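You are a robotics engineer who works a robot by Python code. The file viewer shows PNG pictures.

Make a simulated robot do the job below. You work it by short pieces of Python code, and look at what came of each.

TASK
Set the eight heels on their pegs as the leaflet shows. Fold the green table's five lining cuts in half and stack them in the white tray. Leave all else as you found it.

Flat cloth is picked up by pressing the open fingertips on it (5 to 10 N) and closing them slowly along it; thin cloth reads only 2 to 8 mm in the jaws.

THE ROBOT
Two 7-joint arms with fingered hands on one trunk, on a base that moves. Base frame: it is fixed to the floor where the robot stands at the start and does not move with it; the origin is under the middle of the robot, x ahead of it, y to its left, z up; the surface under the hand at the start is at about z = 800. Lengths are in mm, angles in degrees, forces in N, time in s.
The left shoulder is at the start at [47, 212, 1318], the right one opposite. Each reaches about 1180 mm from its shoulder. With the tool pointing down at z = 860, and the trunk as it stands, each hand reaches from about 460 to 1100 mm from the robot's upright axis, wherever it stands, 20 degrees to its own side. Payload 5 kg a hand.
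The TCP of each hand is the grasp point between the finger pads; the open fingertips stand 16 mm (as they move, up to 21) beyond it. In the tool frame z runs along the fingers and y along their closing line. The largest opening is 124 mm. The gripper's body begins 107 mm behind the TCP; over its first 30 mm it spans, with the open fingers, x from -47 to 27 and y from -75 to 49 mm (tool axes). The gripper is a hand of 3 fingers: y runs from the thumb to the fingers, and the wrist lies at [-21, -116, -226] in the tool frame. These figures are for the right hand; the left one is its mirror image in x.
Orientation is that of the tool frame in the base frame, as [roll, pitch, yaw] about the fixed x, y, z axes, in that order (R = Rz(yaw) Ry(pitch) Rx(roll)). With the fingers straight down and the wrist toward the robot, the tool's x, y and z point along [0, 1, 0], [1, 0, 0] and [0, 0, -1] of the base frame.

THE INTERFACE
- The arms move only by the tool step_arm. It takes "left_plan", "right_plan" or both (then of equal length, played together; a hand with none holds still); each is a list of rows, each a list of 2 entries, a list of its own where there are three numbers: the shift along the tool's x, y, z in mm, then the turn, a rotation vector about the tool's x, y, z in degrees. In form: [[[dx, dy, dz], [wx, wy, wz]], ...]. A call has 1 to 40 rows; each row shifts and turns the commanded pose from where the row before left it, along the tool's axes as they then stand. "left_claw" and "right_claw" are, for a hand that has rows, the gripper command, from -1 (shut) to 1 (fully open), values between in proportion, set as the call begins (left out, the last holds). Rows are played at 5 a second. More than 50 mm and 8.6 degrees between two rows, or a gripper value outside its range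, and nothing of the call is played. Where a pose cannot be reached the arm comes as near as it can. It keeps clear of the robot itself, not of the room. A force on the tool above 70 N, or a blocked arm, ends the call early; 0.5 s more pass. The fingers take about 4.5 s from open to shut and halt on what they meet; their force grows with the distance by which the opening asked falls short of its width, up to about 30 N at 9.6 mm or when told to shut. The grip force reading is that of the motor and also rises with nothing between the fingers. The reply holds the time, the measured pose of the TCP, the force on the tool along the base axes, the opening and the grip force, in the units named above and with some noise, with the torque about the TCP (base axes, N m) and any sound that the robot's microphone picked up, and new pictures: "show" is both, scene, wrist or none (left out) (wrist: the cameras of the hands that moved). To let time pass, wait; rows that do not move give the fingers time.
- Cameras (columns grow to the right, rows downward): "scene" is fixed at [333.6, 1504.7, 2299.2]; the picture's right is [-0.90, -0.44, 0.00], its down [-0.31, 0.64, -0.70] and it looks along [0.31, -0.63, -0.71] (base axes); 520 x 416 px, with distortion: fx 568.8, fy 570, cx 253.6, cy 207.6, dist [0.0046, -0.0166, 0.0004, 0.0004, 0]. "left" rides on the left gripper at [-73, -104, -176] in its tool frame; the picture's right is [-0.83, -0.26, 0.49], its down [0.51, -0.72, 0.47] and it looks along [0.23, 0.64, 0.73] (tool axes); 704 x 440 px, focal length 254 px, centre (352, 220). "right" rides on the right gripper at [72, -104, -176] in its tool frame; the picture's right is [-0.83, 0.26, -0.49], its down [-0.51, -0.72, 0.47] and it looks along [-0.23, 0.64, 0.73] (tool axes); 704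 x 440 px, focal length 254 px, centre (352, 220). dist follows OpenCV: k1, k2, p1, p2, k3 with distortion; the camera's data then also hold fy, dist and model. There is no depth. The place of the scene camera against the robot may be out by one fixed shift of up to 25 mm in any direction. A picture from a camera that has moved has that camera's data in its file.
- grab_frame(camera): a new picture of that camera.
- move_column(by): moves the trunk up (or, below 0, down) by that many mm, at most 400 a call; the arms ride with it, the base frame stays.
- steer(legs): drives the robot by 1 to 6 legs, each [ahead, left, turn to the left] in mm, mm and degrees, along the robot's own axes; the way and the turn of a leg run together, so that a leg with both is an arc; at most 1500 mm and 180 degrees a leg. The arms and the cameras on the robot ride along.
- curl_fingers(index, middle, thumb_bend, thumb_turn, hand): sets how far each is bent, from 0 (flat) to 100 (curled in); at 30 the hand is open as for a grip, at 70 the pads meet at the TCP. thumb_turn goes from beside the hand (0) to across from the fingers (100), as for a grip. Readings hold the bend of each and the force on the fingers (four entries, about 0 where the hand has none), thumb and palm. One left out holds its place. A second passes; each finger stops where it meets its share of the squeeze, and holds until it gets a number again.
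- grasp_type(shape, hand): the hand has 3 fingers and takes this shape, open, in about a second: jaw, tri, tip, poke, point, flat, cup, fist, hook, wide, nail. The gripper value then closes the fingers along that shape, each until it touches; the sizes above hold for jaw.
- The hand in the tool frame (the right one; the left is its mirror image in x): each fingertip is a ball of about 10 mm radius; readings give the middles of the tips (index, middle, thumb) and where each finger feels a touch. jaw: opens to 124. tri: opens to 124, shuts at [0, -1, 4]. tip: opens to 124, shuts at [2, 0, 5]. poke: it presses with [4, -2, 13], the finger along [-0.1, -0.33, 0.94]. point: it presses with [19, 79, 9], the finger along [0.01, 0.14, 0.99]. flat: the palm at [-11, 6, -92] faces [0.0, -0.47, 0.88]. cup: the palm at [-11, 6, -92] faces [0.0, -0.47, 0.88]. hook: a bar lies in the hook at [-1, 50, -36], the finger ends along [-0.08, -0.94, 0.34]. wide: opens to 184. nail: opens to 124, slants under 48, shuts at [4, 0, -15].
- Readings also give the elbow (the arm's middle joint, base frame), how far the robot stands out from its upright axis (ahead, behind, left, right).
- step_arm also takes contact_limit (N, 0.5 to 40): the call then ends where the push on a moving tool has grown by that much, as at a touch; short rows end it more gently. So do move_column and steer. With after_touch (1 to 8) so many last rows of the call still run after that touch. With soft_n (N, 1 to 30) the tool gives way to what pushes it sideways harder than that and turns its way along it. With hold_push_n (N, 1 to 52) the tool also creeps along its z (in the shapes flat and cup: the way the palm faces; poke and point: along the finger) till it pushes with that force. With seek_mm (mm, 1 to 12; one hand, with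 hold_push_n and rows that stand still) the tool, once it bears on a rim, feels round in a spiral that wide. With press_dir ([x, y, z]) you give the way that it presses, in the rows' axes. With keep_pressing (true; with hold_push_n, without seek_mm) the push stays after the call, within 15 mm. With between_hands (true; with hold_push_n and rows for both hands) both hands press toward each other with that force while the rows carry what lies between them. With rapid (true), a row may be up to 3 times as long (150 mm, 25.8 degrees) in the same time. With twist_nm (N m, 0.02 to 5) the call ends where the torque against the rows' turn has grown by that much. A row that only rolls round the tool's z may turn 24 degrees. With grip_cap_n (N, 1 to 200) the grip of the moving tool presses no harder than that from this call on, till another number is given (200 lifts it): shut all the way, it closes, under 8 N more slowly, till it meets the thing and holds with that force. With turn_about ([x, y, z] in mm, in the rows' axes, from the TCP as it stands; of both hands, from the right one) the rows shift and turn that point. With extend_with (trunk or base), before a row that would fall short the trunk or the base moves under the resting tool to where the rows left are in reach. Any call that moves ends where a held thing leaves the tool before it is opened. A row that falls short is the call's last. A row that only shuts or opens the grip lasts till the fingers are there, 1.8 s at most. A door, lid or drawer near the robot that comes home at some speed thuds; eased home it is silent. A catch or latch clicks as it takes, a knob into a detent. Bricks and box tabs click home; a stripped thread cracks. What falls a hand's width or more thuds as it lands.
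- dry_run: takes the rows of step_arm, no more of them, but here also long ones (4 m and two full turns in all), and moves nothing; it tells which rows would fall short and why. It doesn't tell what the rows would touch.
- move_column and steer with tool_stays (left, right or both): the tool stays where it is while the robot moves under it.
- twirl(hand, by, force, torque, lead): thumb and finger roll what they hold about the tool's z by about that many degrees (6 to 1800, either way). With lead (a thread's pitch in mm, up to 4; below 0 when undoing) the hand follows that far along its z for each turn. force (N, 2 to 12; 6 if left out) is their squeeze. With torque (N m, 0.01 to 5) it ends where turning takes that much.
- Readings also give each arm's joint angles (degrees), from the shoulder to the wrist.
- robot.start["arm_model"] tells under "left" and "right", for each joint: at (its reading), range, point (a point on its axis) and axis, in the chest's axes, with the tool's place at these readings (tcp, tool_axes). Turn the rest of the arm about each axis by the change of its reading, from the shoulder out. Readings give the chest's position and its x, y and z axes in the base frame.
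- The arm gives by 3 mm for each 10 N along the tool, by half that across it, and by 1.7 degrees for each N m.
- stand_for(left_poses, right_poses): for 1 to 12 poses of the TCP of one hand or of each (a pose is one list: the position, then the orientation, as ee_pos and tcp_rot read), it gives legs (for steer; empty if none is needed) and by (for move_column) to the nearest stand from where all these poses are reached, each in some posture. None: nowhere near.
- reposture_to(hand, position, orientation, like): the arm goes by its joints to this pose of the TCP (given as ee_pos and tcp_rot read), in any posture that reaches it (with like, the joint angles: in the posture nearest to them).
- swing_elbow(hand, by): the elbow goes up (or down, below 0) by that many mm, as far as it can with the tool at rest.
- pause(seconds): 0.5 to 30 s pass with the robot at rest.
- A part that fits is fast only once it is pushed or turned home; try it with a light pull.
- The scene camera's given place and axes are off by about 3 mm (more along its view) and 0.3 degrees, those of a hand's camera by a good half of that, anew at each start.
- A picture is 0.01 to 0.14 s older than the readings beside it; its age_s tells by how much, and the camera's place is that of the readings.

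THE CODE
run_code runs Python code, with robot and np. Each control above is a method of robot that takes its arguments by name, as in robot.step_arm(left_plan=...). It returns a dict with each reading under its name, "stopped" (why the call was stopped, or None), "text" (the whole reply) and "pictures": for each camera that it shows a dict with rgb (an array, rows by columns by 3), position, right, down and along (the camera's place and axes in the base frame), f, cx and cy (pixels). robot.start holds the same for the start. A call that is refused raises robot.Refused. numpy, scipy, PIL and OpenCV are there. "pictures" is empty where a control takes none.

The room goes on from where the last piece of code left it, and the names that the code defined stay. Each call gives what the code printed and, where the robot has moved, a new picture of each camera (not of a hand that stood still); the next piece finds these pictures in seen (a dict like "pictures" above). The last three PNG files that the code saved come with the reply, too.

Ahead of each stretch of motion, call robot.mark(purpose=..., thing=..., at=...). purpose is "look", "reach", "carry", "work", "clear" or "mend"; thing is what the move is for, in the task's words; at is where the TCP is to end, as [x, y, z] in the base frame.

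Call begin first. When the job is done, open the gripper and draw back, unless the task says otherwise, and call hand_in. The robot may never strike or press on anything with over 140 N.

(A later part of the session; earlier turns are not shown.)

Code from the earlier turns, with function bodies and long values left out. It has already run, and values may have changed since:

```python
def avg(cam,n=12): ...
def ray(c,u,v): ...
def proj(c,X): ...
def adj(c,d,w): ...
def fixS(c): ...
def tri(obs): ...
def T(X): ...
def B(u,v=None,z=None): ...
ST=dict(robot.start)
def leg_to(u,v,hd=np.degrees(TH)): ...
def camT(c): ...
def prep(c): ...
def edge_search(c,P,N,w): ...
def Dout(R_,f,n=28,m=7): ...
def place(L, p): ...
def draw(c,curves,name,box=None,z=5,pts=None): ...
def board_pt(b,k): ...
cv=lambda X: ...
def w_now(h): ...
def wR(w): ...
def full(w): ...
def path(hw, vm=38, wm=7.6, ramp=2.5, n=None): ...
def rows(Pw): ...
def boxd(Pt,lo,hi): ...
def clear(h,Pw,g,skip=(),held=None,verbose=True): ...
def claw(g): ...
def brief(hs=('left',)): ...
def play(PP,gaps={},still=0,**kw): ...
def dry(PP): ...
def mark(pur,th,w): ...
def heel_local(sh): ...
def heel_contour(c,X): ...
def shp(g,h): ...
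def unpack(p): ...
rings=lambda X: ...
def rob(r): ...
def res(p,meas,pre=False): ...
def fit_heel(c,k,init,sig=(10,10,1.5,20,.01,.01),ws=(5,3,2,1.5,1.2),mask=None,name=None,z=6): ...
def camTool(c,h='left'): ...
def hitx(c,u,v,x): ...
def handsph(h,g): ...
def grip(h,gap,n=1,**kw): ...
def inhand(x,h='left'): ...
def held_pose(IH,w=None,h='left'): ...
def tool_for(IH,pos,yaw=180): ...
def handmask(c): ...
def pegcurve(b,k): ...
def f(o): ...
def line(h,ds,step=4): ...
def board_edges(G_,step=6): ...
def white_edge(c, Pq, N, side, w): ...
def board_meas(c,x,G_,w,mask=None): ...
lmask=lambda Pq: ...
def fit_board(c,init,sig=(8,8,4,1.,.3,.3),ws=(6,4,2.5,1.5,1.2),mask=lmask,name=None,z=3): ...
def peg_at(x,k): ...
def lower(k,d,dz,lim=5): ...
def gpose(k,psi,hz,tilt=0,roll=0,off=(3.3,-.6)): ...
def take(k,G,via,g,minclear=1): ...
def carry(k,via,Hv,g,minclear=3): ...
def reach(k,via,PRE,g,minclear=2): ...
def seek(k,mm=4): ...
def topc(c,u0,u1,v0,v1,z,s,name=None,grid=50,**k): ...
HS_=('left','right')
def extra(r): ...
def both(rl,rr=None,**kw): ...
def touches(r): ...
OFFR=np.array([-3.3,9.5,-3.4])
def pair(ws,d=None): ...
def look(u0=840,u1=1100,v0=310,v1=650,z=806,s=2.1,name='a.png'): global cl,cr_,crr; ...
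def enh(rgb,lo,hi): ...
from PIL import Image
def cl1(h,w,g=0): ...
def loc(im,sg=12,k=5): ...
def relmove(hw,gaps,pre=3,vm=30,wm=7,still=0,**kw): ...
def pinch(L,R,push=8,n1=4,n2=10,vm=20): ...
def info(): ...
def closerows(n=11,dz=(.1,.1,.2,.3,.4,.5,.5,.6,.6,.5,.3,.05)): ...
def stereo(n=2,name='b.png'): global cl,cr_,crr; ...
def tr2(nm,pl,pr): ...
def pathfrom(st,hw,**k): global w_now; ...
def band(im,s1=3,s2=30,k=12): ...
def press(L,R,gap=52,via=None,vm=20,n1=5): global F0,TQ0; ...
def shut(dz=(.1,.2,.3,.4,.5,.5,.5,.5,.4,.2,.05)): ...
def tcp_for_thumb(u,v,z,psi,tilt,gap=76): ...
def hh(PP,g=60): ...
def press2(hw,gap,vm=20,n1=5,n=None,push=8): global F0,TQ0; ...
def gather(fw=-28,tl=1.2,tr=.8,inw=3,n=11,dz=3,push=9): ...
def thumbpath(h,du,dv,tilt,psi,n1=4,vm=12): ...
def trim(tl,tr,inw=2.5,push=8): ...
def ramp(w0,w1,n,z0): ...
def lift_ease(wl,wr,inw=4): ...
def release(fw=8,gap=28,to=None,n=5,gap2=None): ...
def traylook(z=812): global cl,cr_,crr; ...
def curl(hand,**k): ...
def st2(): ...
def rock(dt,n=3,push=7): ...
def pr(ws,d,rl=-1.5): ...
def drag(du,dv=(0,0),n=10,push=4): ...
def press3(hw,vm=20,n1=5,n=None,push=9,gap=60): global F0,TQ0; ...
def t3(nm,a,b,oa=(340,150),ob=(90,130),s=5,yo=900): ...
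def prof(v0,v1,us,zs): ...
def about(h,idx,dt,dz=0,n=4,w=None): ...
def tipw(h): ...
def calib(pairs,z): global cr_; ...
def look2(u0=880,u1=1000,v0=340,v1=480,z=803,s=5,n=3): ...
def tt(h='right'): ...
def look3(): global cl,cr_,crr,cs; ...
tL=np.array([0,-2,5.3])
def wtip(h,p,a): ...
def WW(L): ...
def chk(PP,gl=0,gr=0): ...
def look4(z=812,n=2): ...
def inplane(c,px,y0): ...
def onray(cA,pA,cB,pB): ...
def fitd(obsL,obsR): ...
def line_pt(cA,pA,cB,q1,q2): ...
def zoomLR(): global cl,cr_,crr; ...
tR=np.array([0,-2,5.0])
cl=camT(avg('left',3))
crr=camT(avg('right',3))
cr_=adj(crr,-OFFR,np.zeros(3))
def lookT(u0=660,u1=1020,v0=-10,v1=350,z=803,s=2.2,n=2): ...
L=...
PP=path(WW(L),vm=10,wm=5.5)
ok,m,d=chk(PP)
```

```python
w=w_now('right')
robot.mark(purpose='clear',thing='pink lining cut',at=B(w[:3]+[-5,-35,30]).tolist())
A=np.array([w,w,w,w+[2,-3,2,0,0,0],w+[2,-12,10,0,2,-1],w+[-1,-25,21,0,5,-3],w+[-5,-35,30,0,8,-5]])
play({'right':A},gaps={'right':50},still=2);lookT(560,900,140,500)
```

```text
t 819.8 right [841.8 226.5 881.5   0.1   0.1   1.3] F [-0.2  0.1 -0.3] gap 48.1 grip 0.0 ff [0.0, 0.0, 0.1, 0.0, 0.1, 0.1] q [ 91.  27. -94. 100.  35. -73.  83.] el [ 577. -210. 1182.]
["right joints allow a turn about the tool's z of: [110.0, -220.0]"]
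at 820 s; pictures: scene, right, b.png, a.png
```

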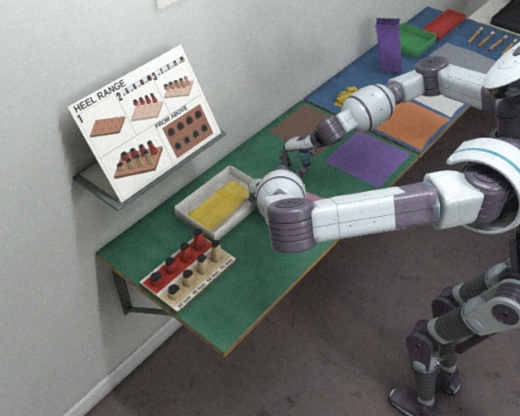

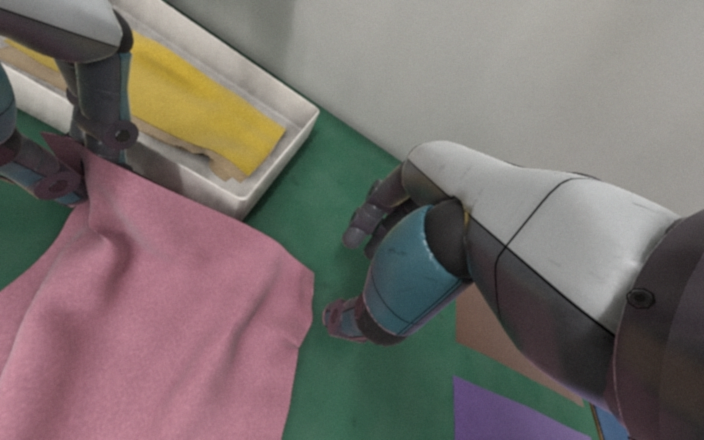

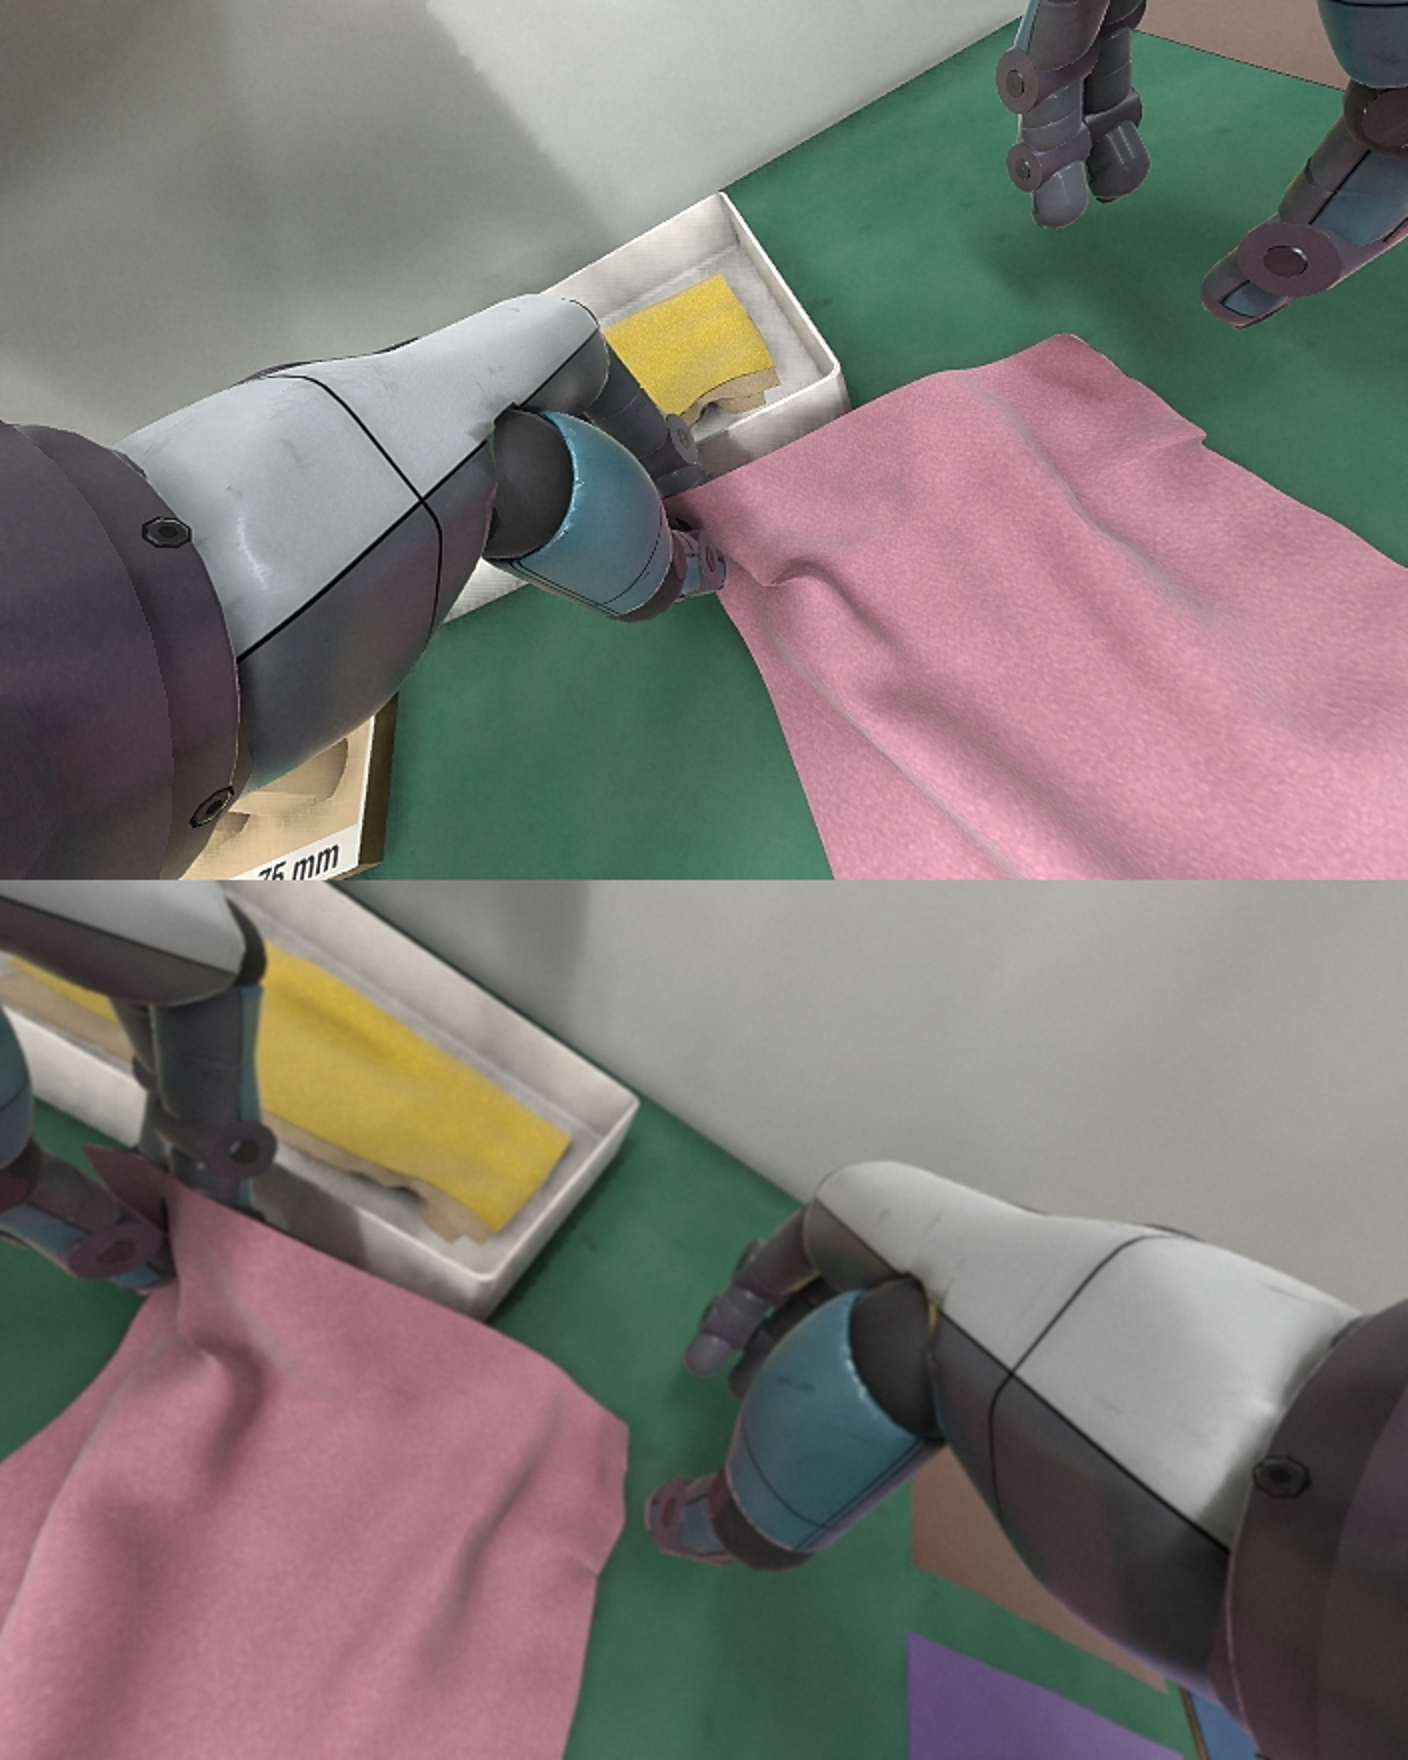

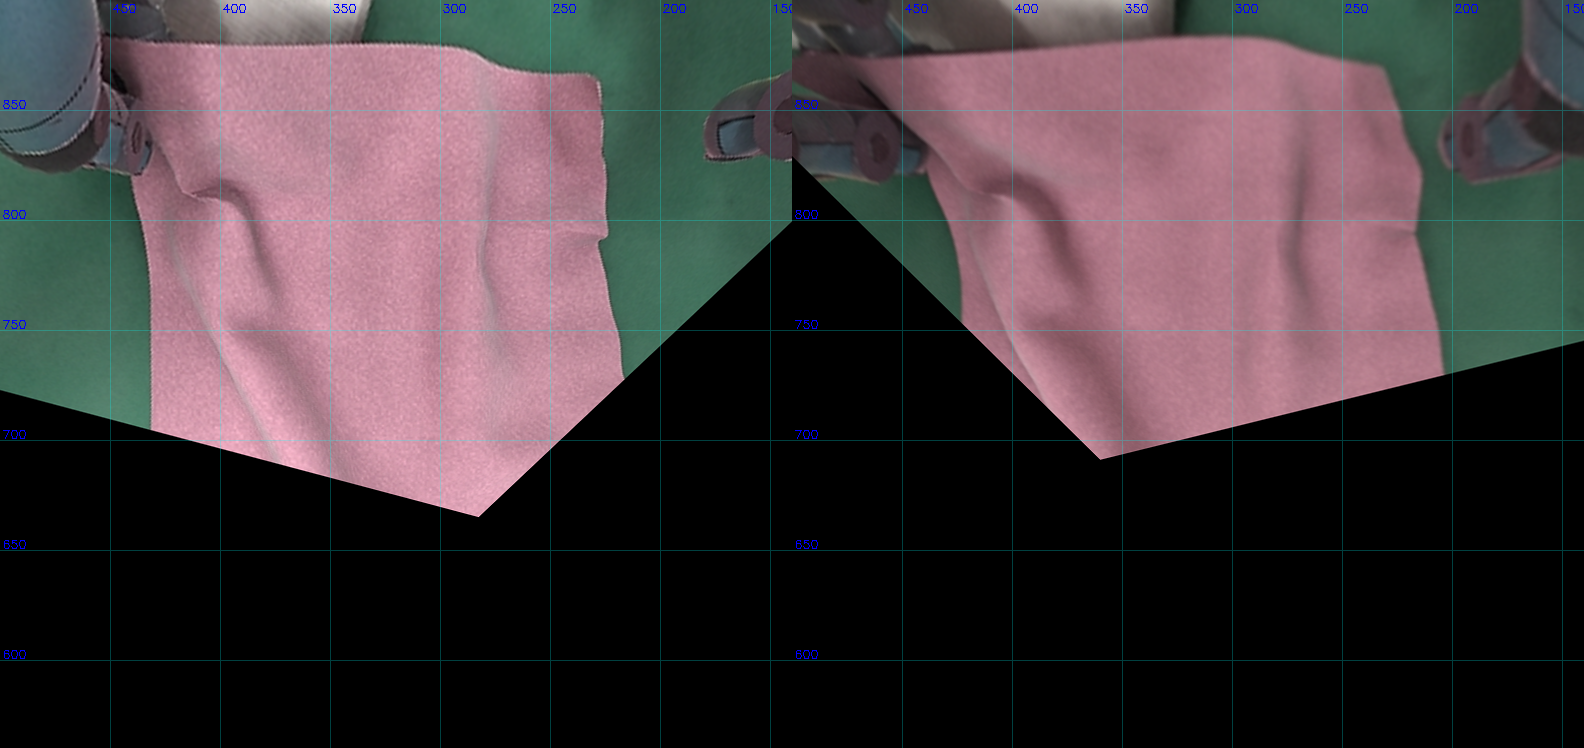

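```python
print(tL,tR)
lookT(600,900,170,470,803,2.4)
brief(HS_); print(tipw('left'),tipw('right'))
```

```text
[ 0.  -2.   5.3] [ 0. -2.  5.]
t 819.8 left [819.3 426.  850.8  -0.3  -2.1  -7.1] F [ 0.4 -0.2  0.3] gap 0.0 grip 15.0 ff [0.0, 0.1, 0.0, 0.0, 0.0, 0.1] q [ 108.   54. -120.  107.   41.  -41.   82.] el [ 466.  771. 1296.]
t 819.8 right [841.8 226.5 881.5   0.1   0.1   1.3] F [-0.2  0.1 -0.3] gap 48.1 grip 0.0 ff [0.0, 0.0, 0.1, 0.0, 0.1, 0.1] q [ 91.  27. -94. 100.  35. -73.  83.] el [ 577. -210. 1182.]
[[822.9, 415.5, 847.8], [825.2, 441.5, 844.1], [812.2, 429.2, 847.3]] [[879.1, 225.3, 880.0], [878.8, 200.7, 880.5], [809.0, 216.8, 881.1]]
at 820 s; pictures: b.png, a.png
```

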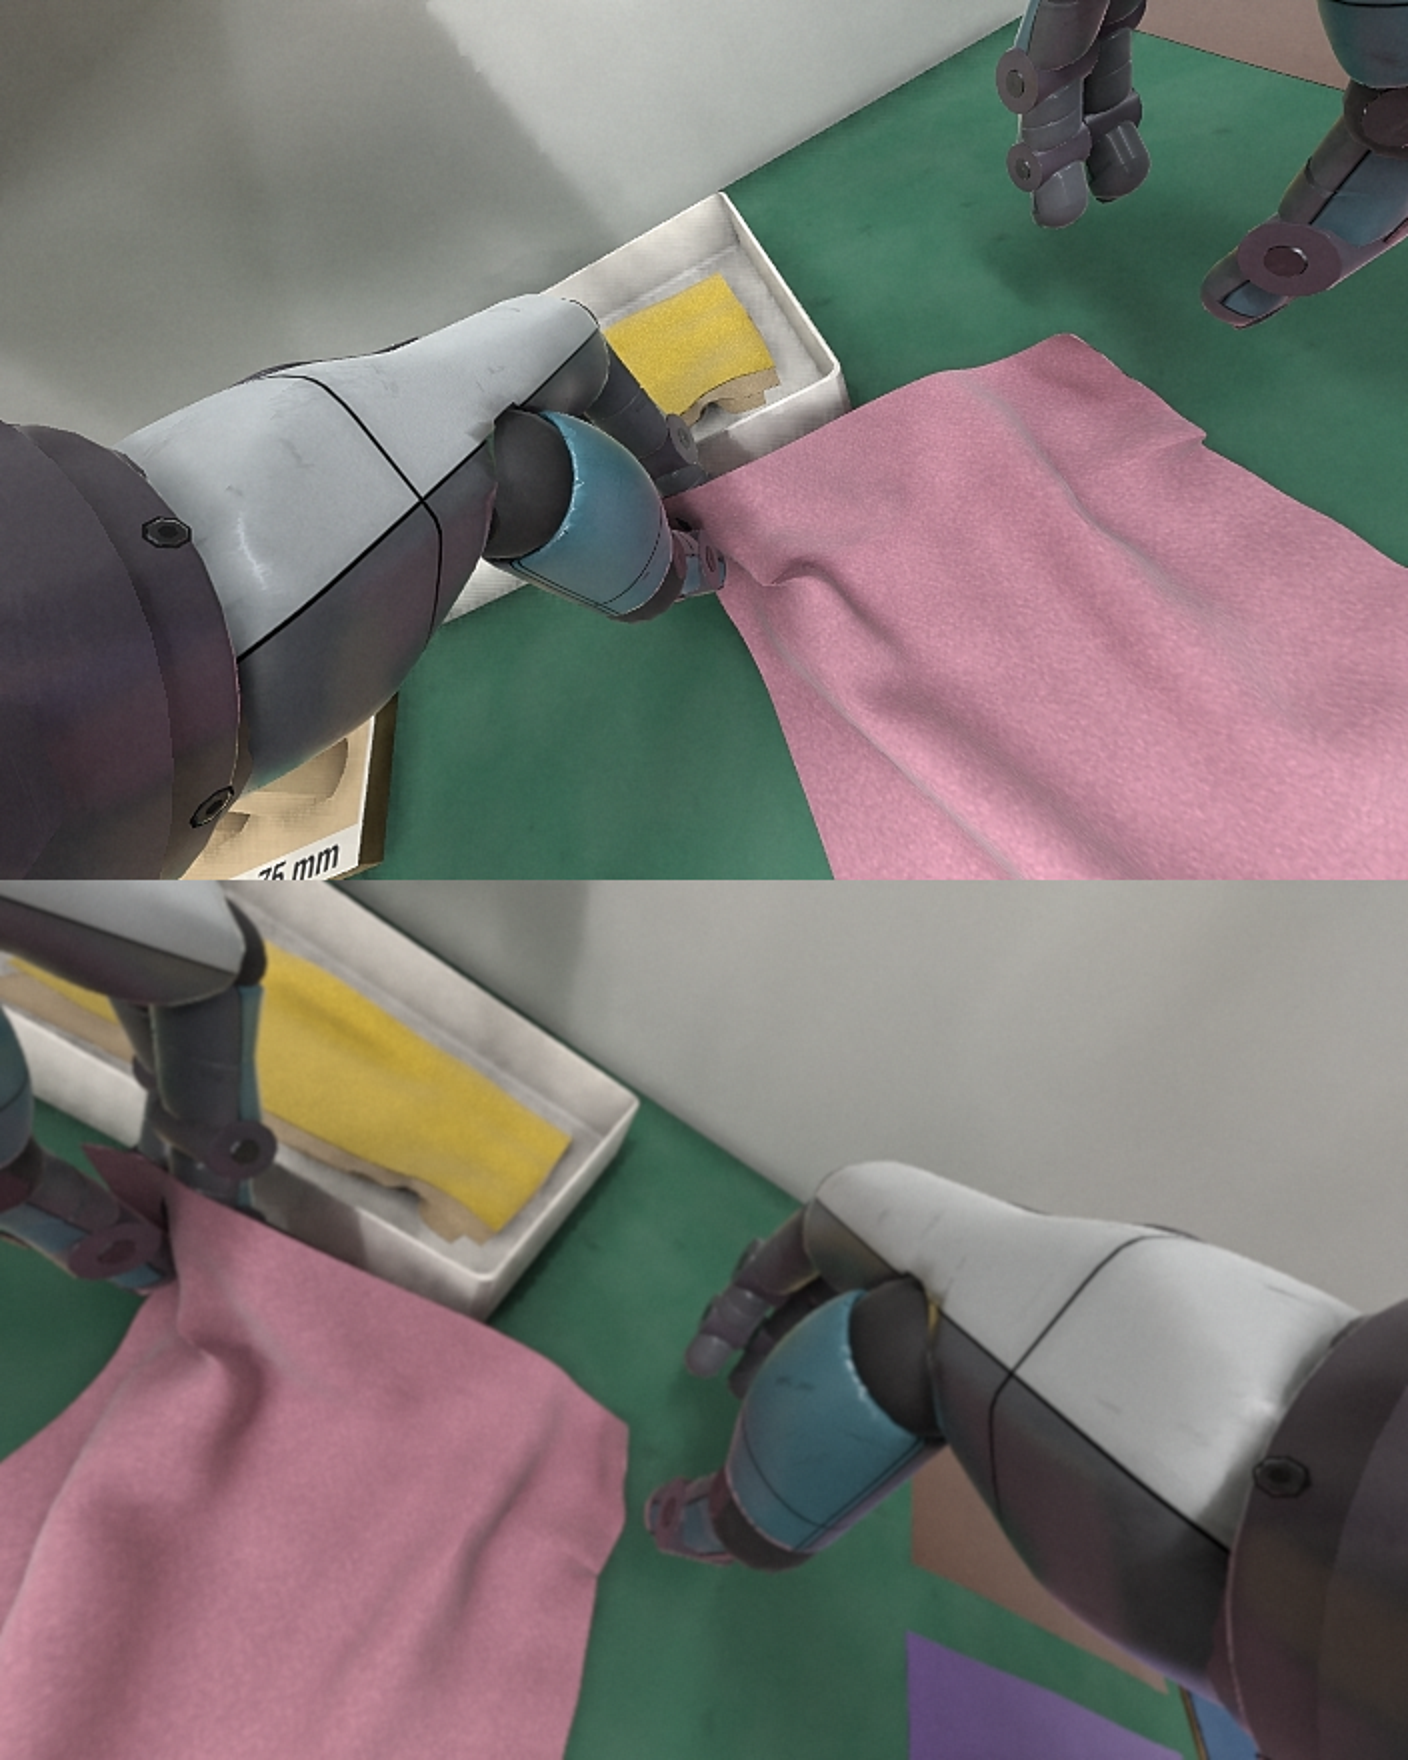

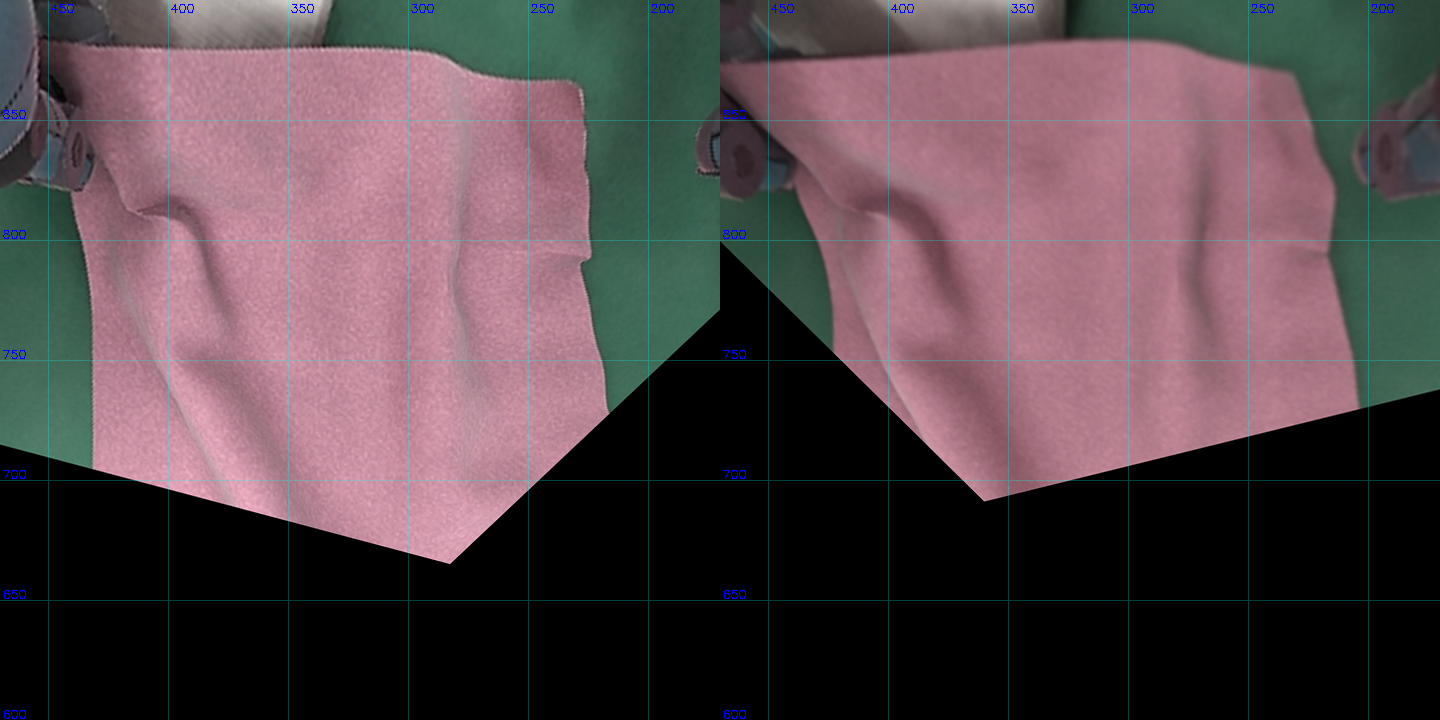

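```python
stereo(8,'b.png')
def crop(c,x0,y0,x1,y1,s):
    return np.array(Image.fromarray(c['rgb'][y0:y1,x0:x1].astype(np.uint8)).resize(((x1-x0)*s,(y1-y0)*s),Image.BICUBIC))
A=crop(cl,440,140,640,270,7);Bq=crop(crr,170,220,370,370,7)
Image.fromarray(np.vstack([A,Bq])).save('b.png')
print(cl['position'],cr_['position'])
cs=camT(fixS(avg('scene',6)))
Image.fromarray(cs['rgb'][110:330,160:440]).resize((280*5,220*5),Image.BICUBIC).save('a.png')
```

```text
[ 721.99897541  377.51414479 1039.5       ] [ 740.34994033  285.6701805  1061.5       ]
at 820 s; pictures: b.png, a.png
```

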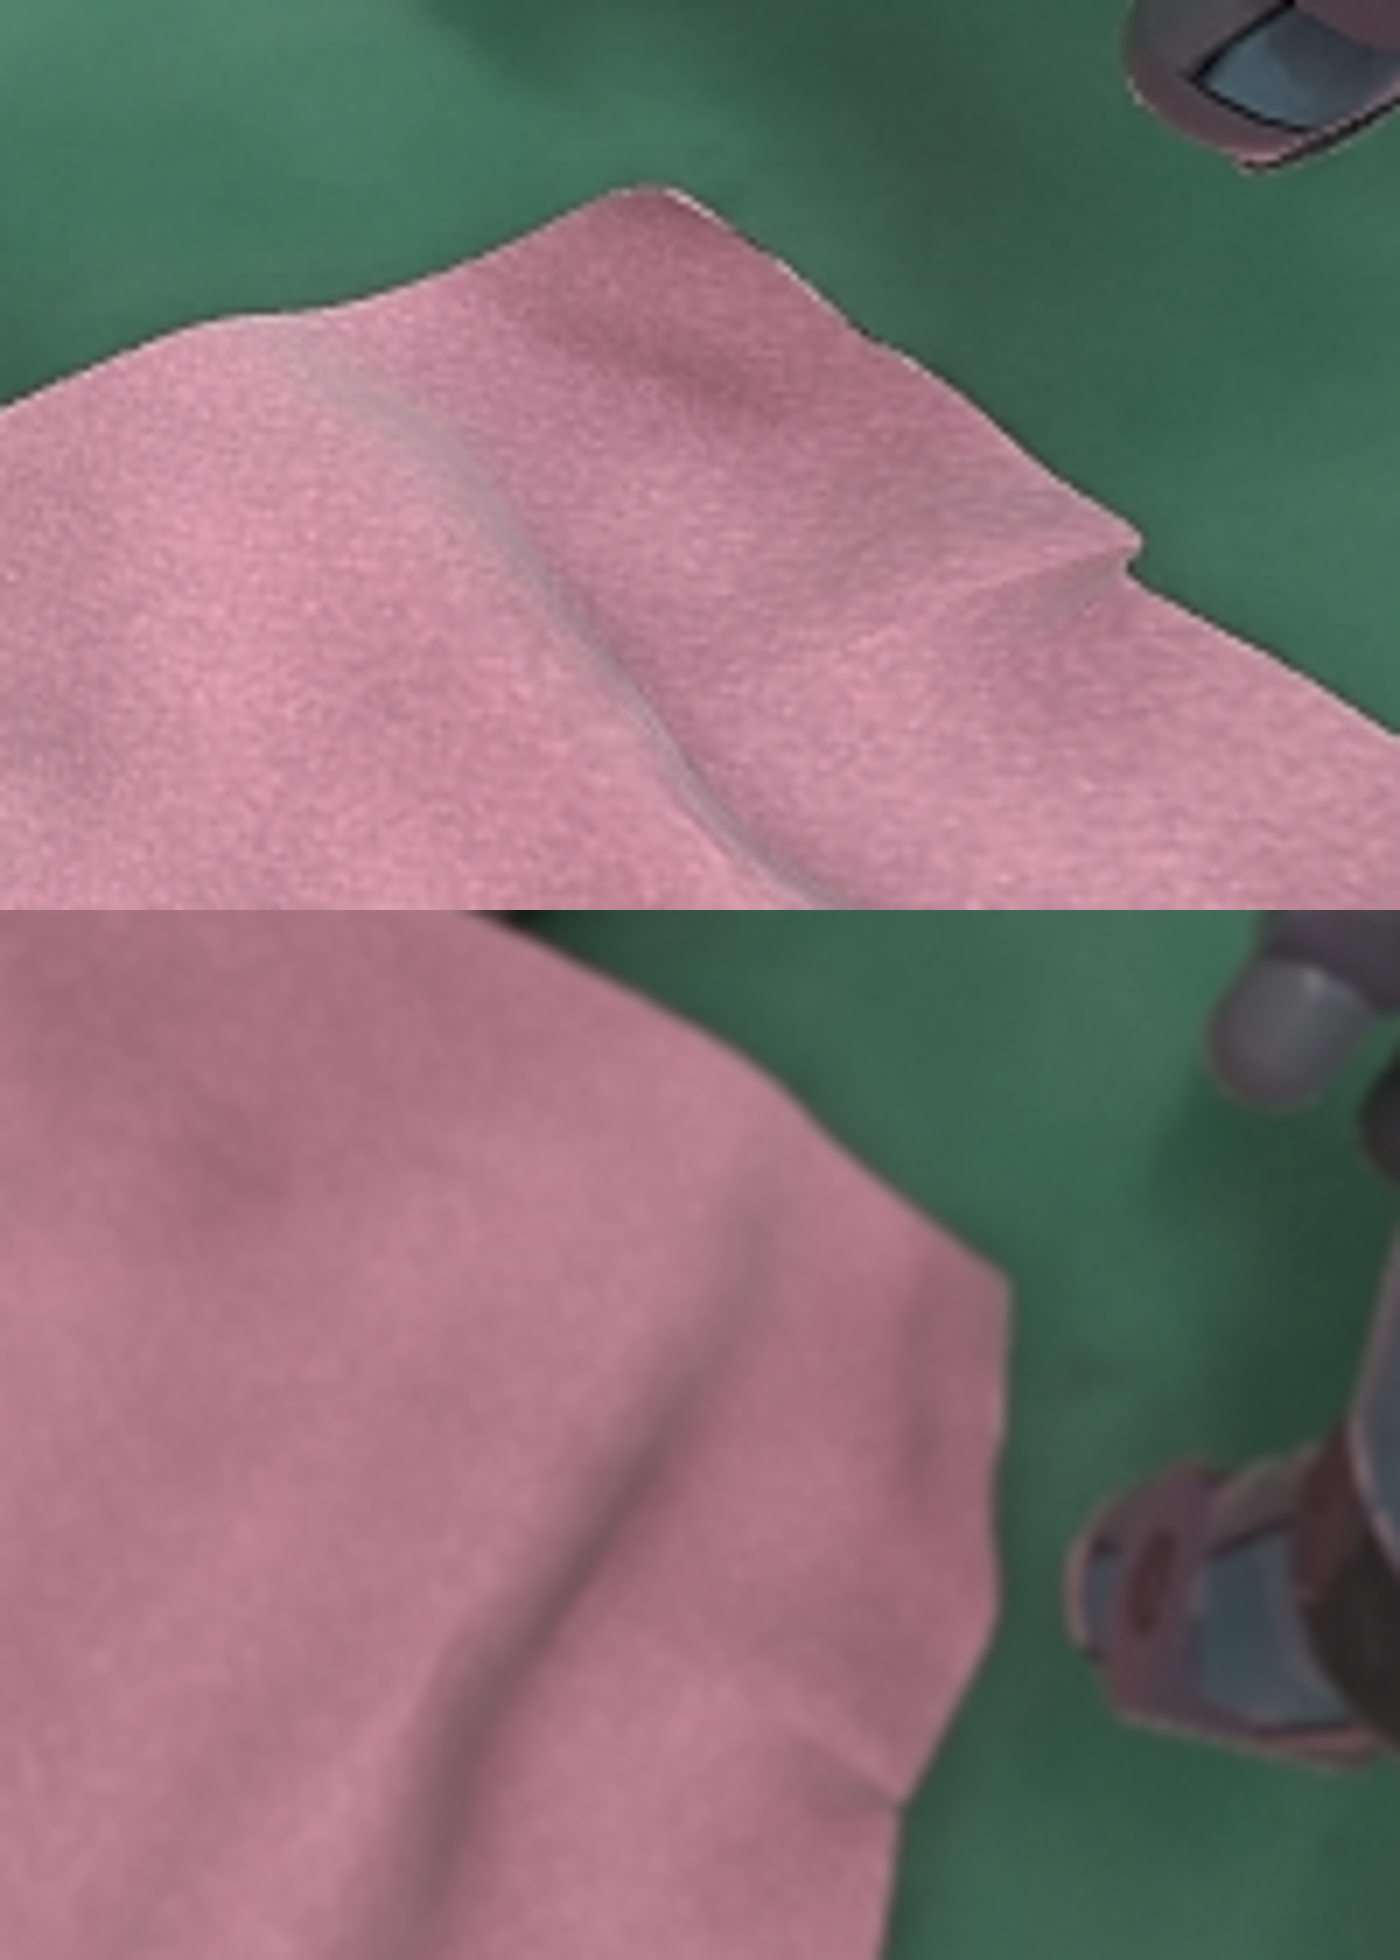

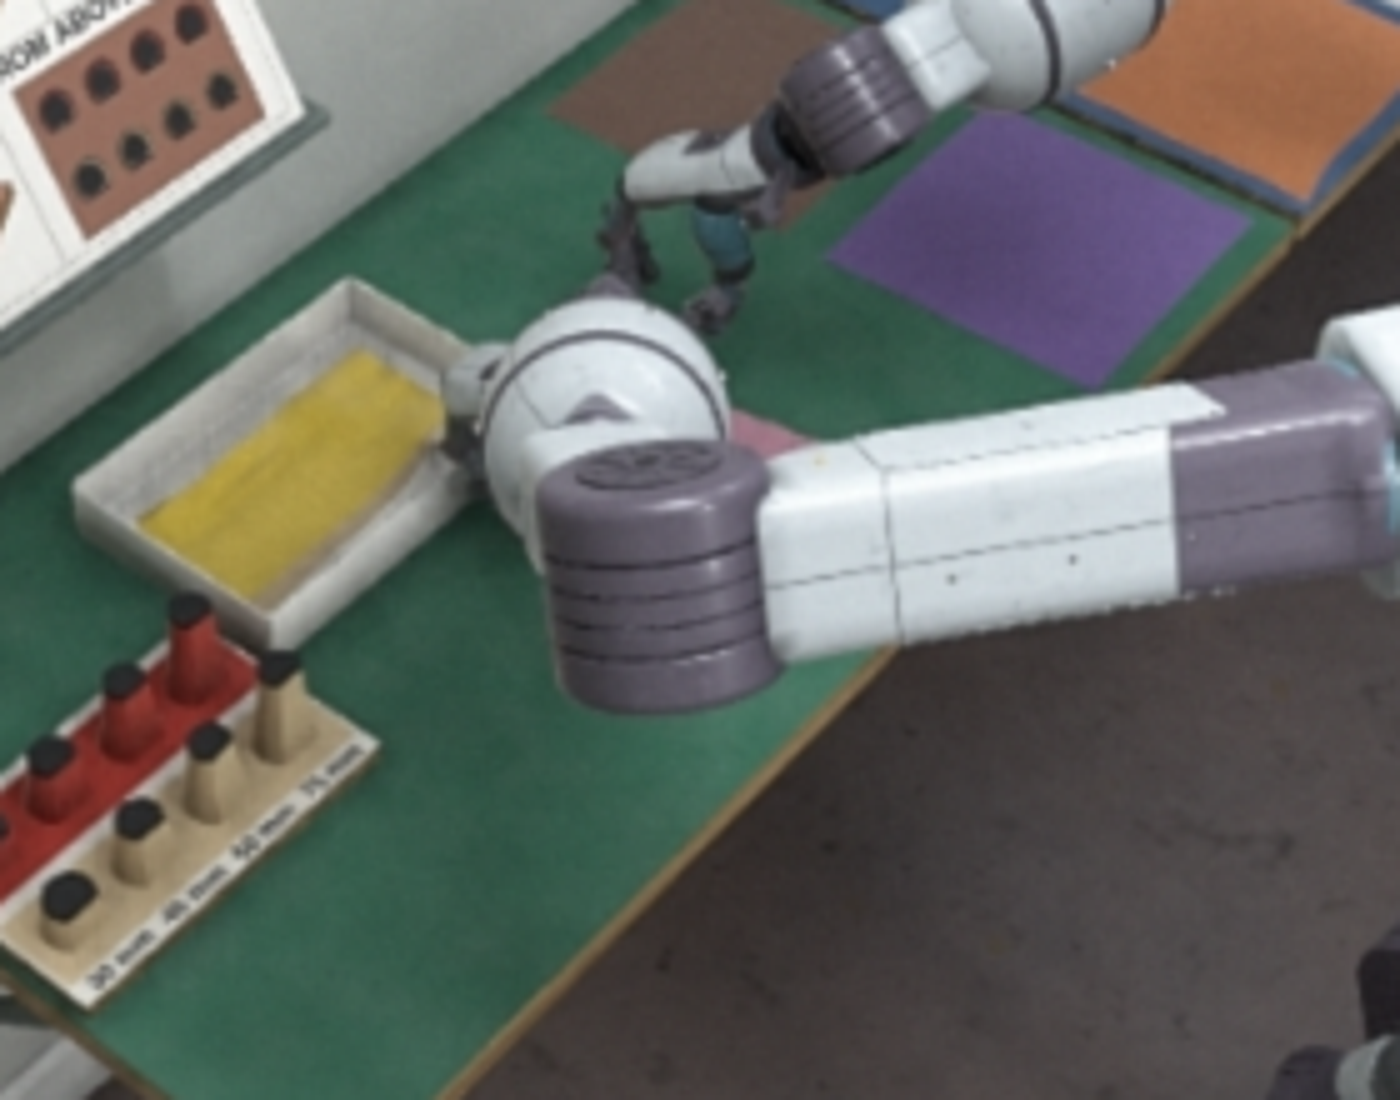

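```python
def hit(c,px,z):
    d=ray(c,*px);p=np.array(c['position']);return p+d*(z-p[2])/d[2]
prs={'trayFR':((419,184),(243.5,197.5)),'trayBR':((360.5,97.5),(318,111.5))}
off=[]
for k,(a,b) in prs.items():
    pa,pb=hit(cl,a,850),hit(cr_,b,850);print(k,pa.round(1),pb.round(1),tri([(cl,a),(cr_,b)]));off.append(pa-pb)
off=off[0];c2=adj(cr_,off,np.zeros(3))
for k,(a,b) in {'ruck':((603.1,217.1),(298.6,348.6)),'corner':((532.9,166.7),(313.9,272.9)),'mid':((565,189),(312.5,320)),'hemridge':((472,186),(280,245))}.items():
    p,e=tri([(cl,a),(c2,b)]);print(k,p.round(1),e)
d=ray(c2,42.5,132.5);p=np.array(c2['position']);print('left corner',p+d*(822-p[0])/d[0],p+d*(815-p[0])/d[0])
```

```text
trayFR [872.9 339.5 850. ] [880.5 330.2 850. ] (array([894.75764858, 334.76851653, 825.35586696]), [1.71, 1.78])
trayBR [1052.6  338.6  850. ] [1066.1  325.2  850. ] (array([1118.91819496,  331.30502644,  813.82604129]), [1.05, 1.11])
ruck [787.6 227.9 809.3] [4.51, 3.51]
corner [848.9 245.7 828.5] [0.15, 0.14]
mid [822.1 224.4 801.9] [8.91, 7.07]
hemridge [871.2 288.3 807.9] [1.08, 0.97]
left corner [822.         448.54755414 881.77001801] [815.         436.49807138 895.86375186]
at 820 s; pictures: none, as the robot has not moved
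```

```python
robot.mark(purpose='reach',thing='pink lining cut',at=B(838,243,813).tolist())
c_old=dict(crr)
PP=path({'right':[[838,243,853,0,0,2]]},vm=14)
print(chk(PP,0,60))
play(PP)
curl('right',index=40,middle=40,thumb_bend=69)
print(tt('right'))
stereo(5,'b.png')
print(proj(crr,[853,246,825]),proj(cl,[849,246,828]))
```

```text
every row is in reach
right fingertips at the last pose, as now bent (base frame): [[908.0, 27.0, 848.0], [902.0, 3.0, 848.0], [838.0, 36.0, 849.0]]
right 5 rows; ik err 0.0; q [ 89.  25. -94.  98.  33. -72.  85.] 
hh (np.float64(45.7), 5) min 67.8
(True, np.float64(67.83098507331565), np.float64(45.7))
t 821.3 right [838.8 243.4 852.7   0.1  -0.    1.9] F [-0.4 -0.  -0.1] gap 48.1 grip 0.0 ff [0.0, 0.0, 0.0, 0.0, 0.0, 0.0] q [ 88.  25. -94.  98.  33. -72.  84.] el [ 577. -196. 1162.]
["right joints allow a turn about the tool's z of: [110.0, -60.0]"]
[[893.5, 252.8, 847.7], [892.1, 226.7, 845.5], [825.7, 244.3, 849.3]]
[341.2471135  268.00453208] [532.40344162 166.92583692]
at 823 s; pictures: scene, right, b.png
```

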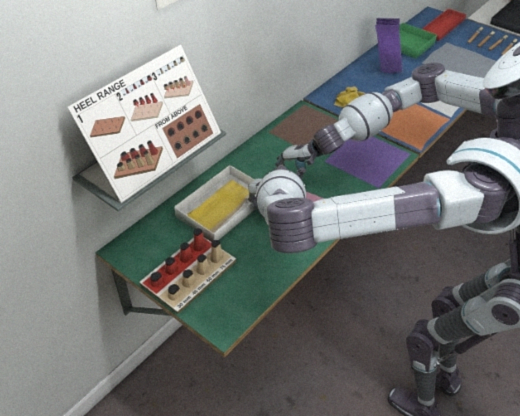

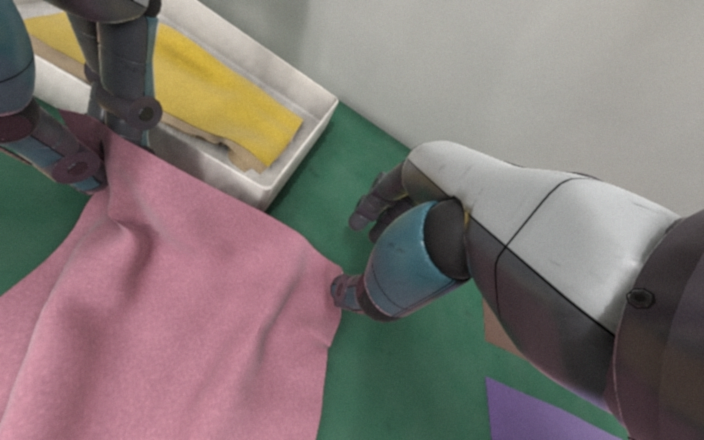

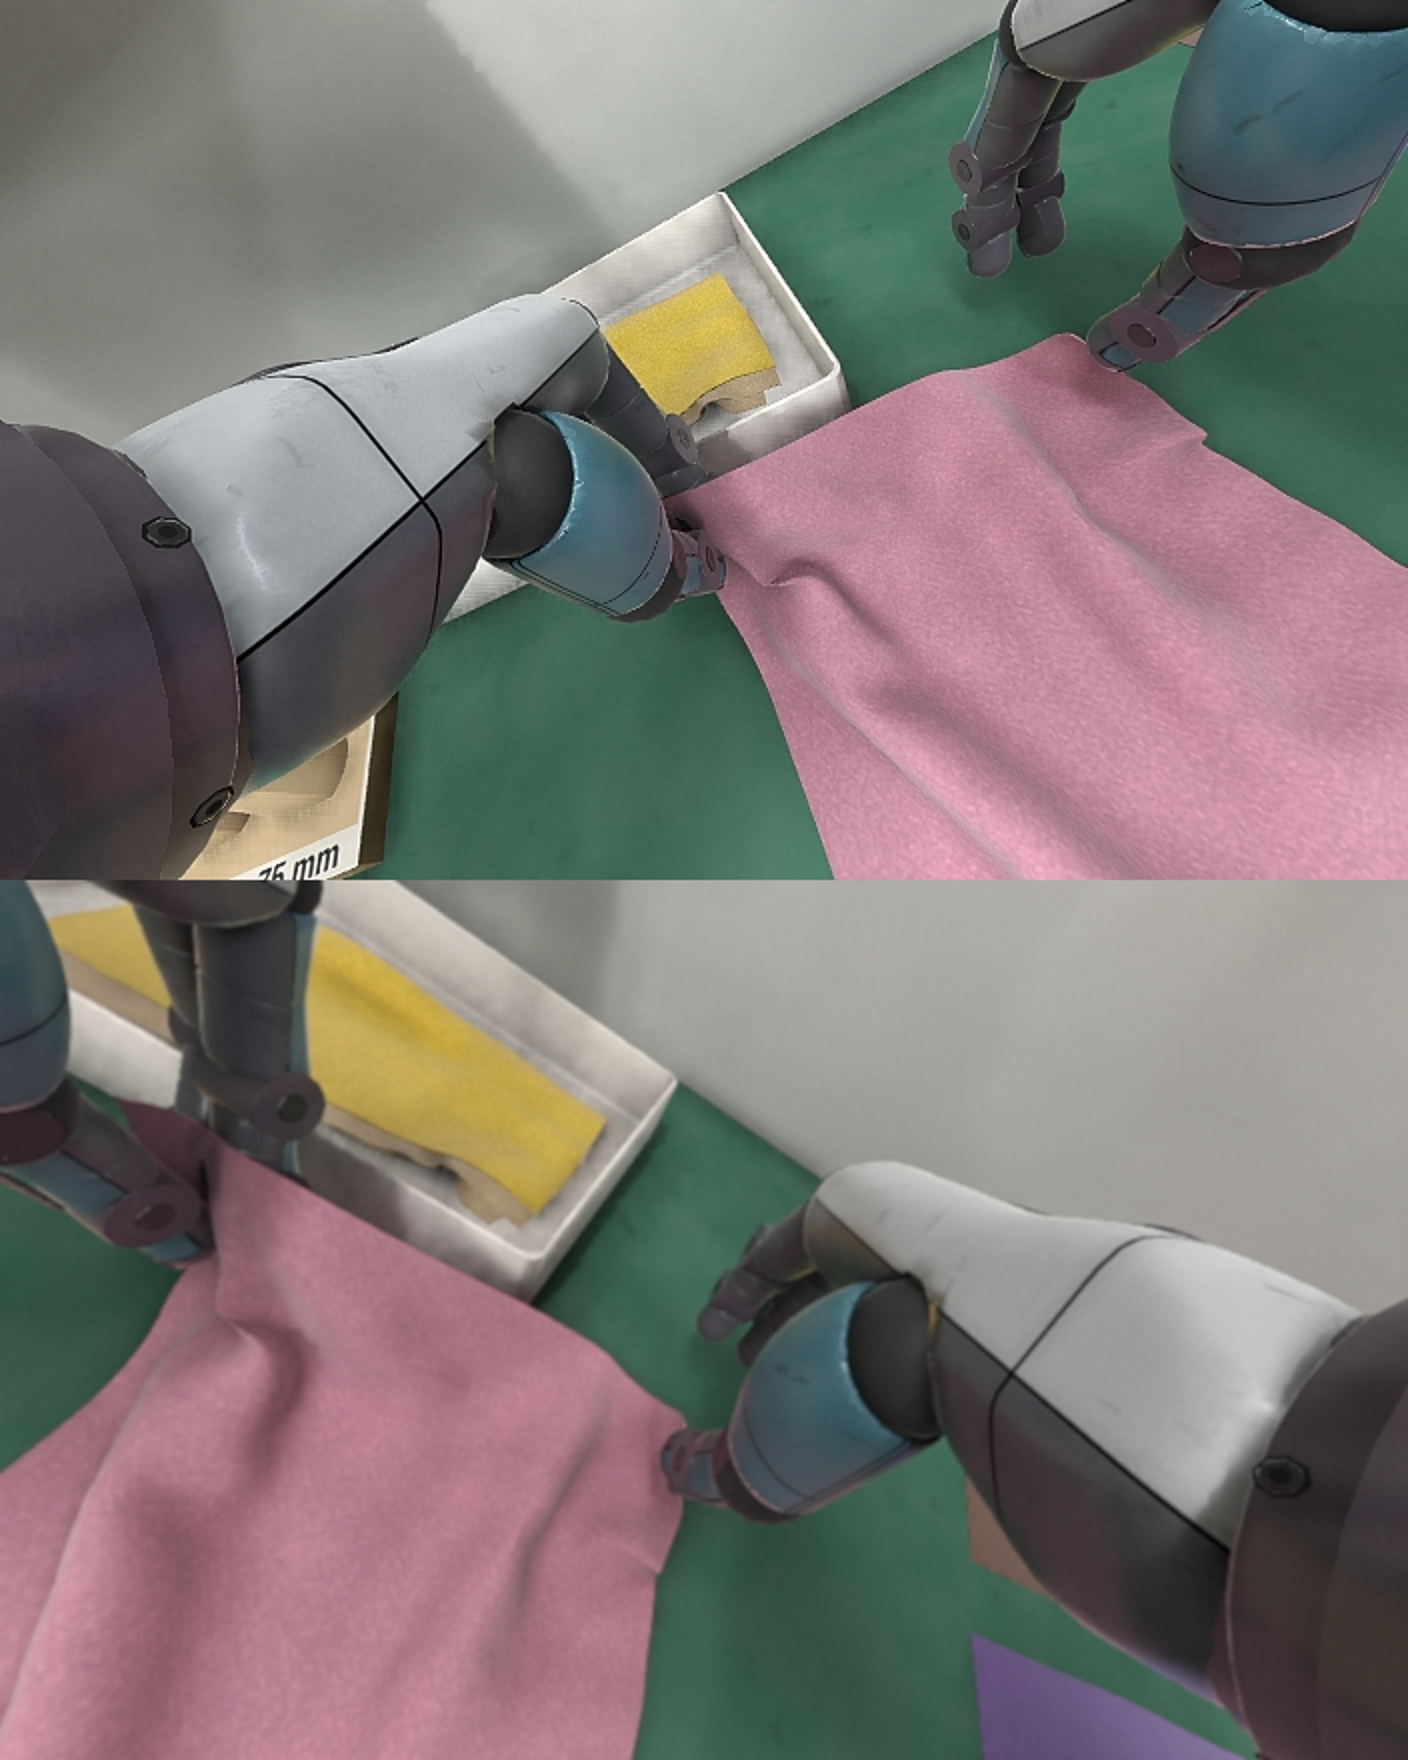

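```python
PP=path({'right':[[835,244,815.5,0,1.5,-1]]},vm=12)
print(chk(PP,0,60))
play(PP,still=1)
curl('right',index=54,middle=54)
print(tt('right'),ST['right_finger forces'],T(ST['right_contact_force']).round(1))
def zoom2(a=(440,110,640,250),b=(250,200,450,340),n=4,name='b.png'):
    global cl,crr,cr_
    cl=camT(avg('left',n));crr=camT(avg('right',n));cr_=adj(crr,-OFFR,np.zeros(3))
    Image.fromarray(np.vstack([crop(cl,*a,6),crop(crr,*b,6)])).save(name)
zoom2()
```

```text
every row is in reach
right fingertips at the last pose, as now bent (base frame): [[925.0, 23.0, 813.0], [918.0, -1.0, 813.0], [857.0, 34.0, 813.0]]
right 6 rows; ik err 0.0; q [ 87.  23. -96.  96.  28. -72.  86.] hand-table -2@6;
hh (np.float64(44.3), 2) min 65.6
(True, np.float64(65.64680901001498), np.float64(44.3))
t 824.4 right [835.2 244.1 816.1   0.1   1.3  -1. ] F [-0.3  0.  -0.3] gap 51.3 grip 0.0 ff [0.0, 0.0, 0.0, 0.1, 0.0, 0.0] q [ 86.  23. -96.  96.  28. -72.  86.] el [ 575. -181. 1146.]
["right joints allow a turn about the tool's z of: [110.0, -60.0]"]
[[870.6, 253.2, 812.6], [872.3, 228.6, 812.3], [825.1, 247.0, 815.0]] [0.1, 0.0, 0.0, 0.0, 0.0, 0.0] [-0.3  0.  -0.6]
at 826 s; pictures: scene, right, b.png
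```

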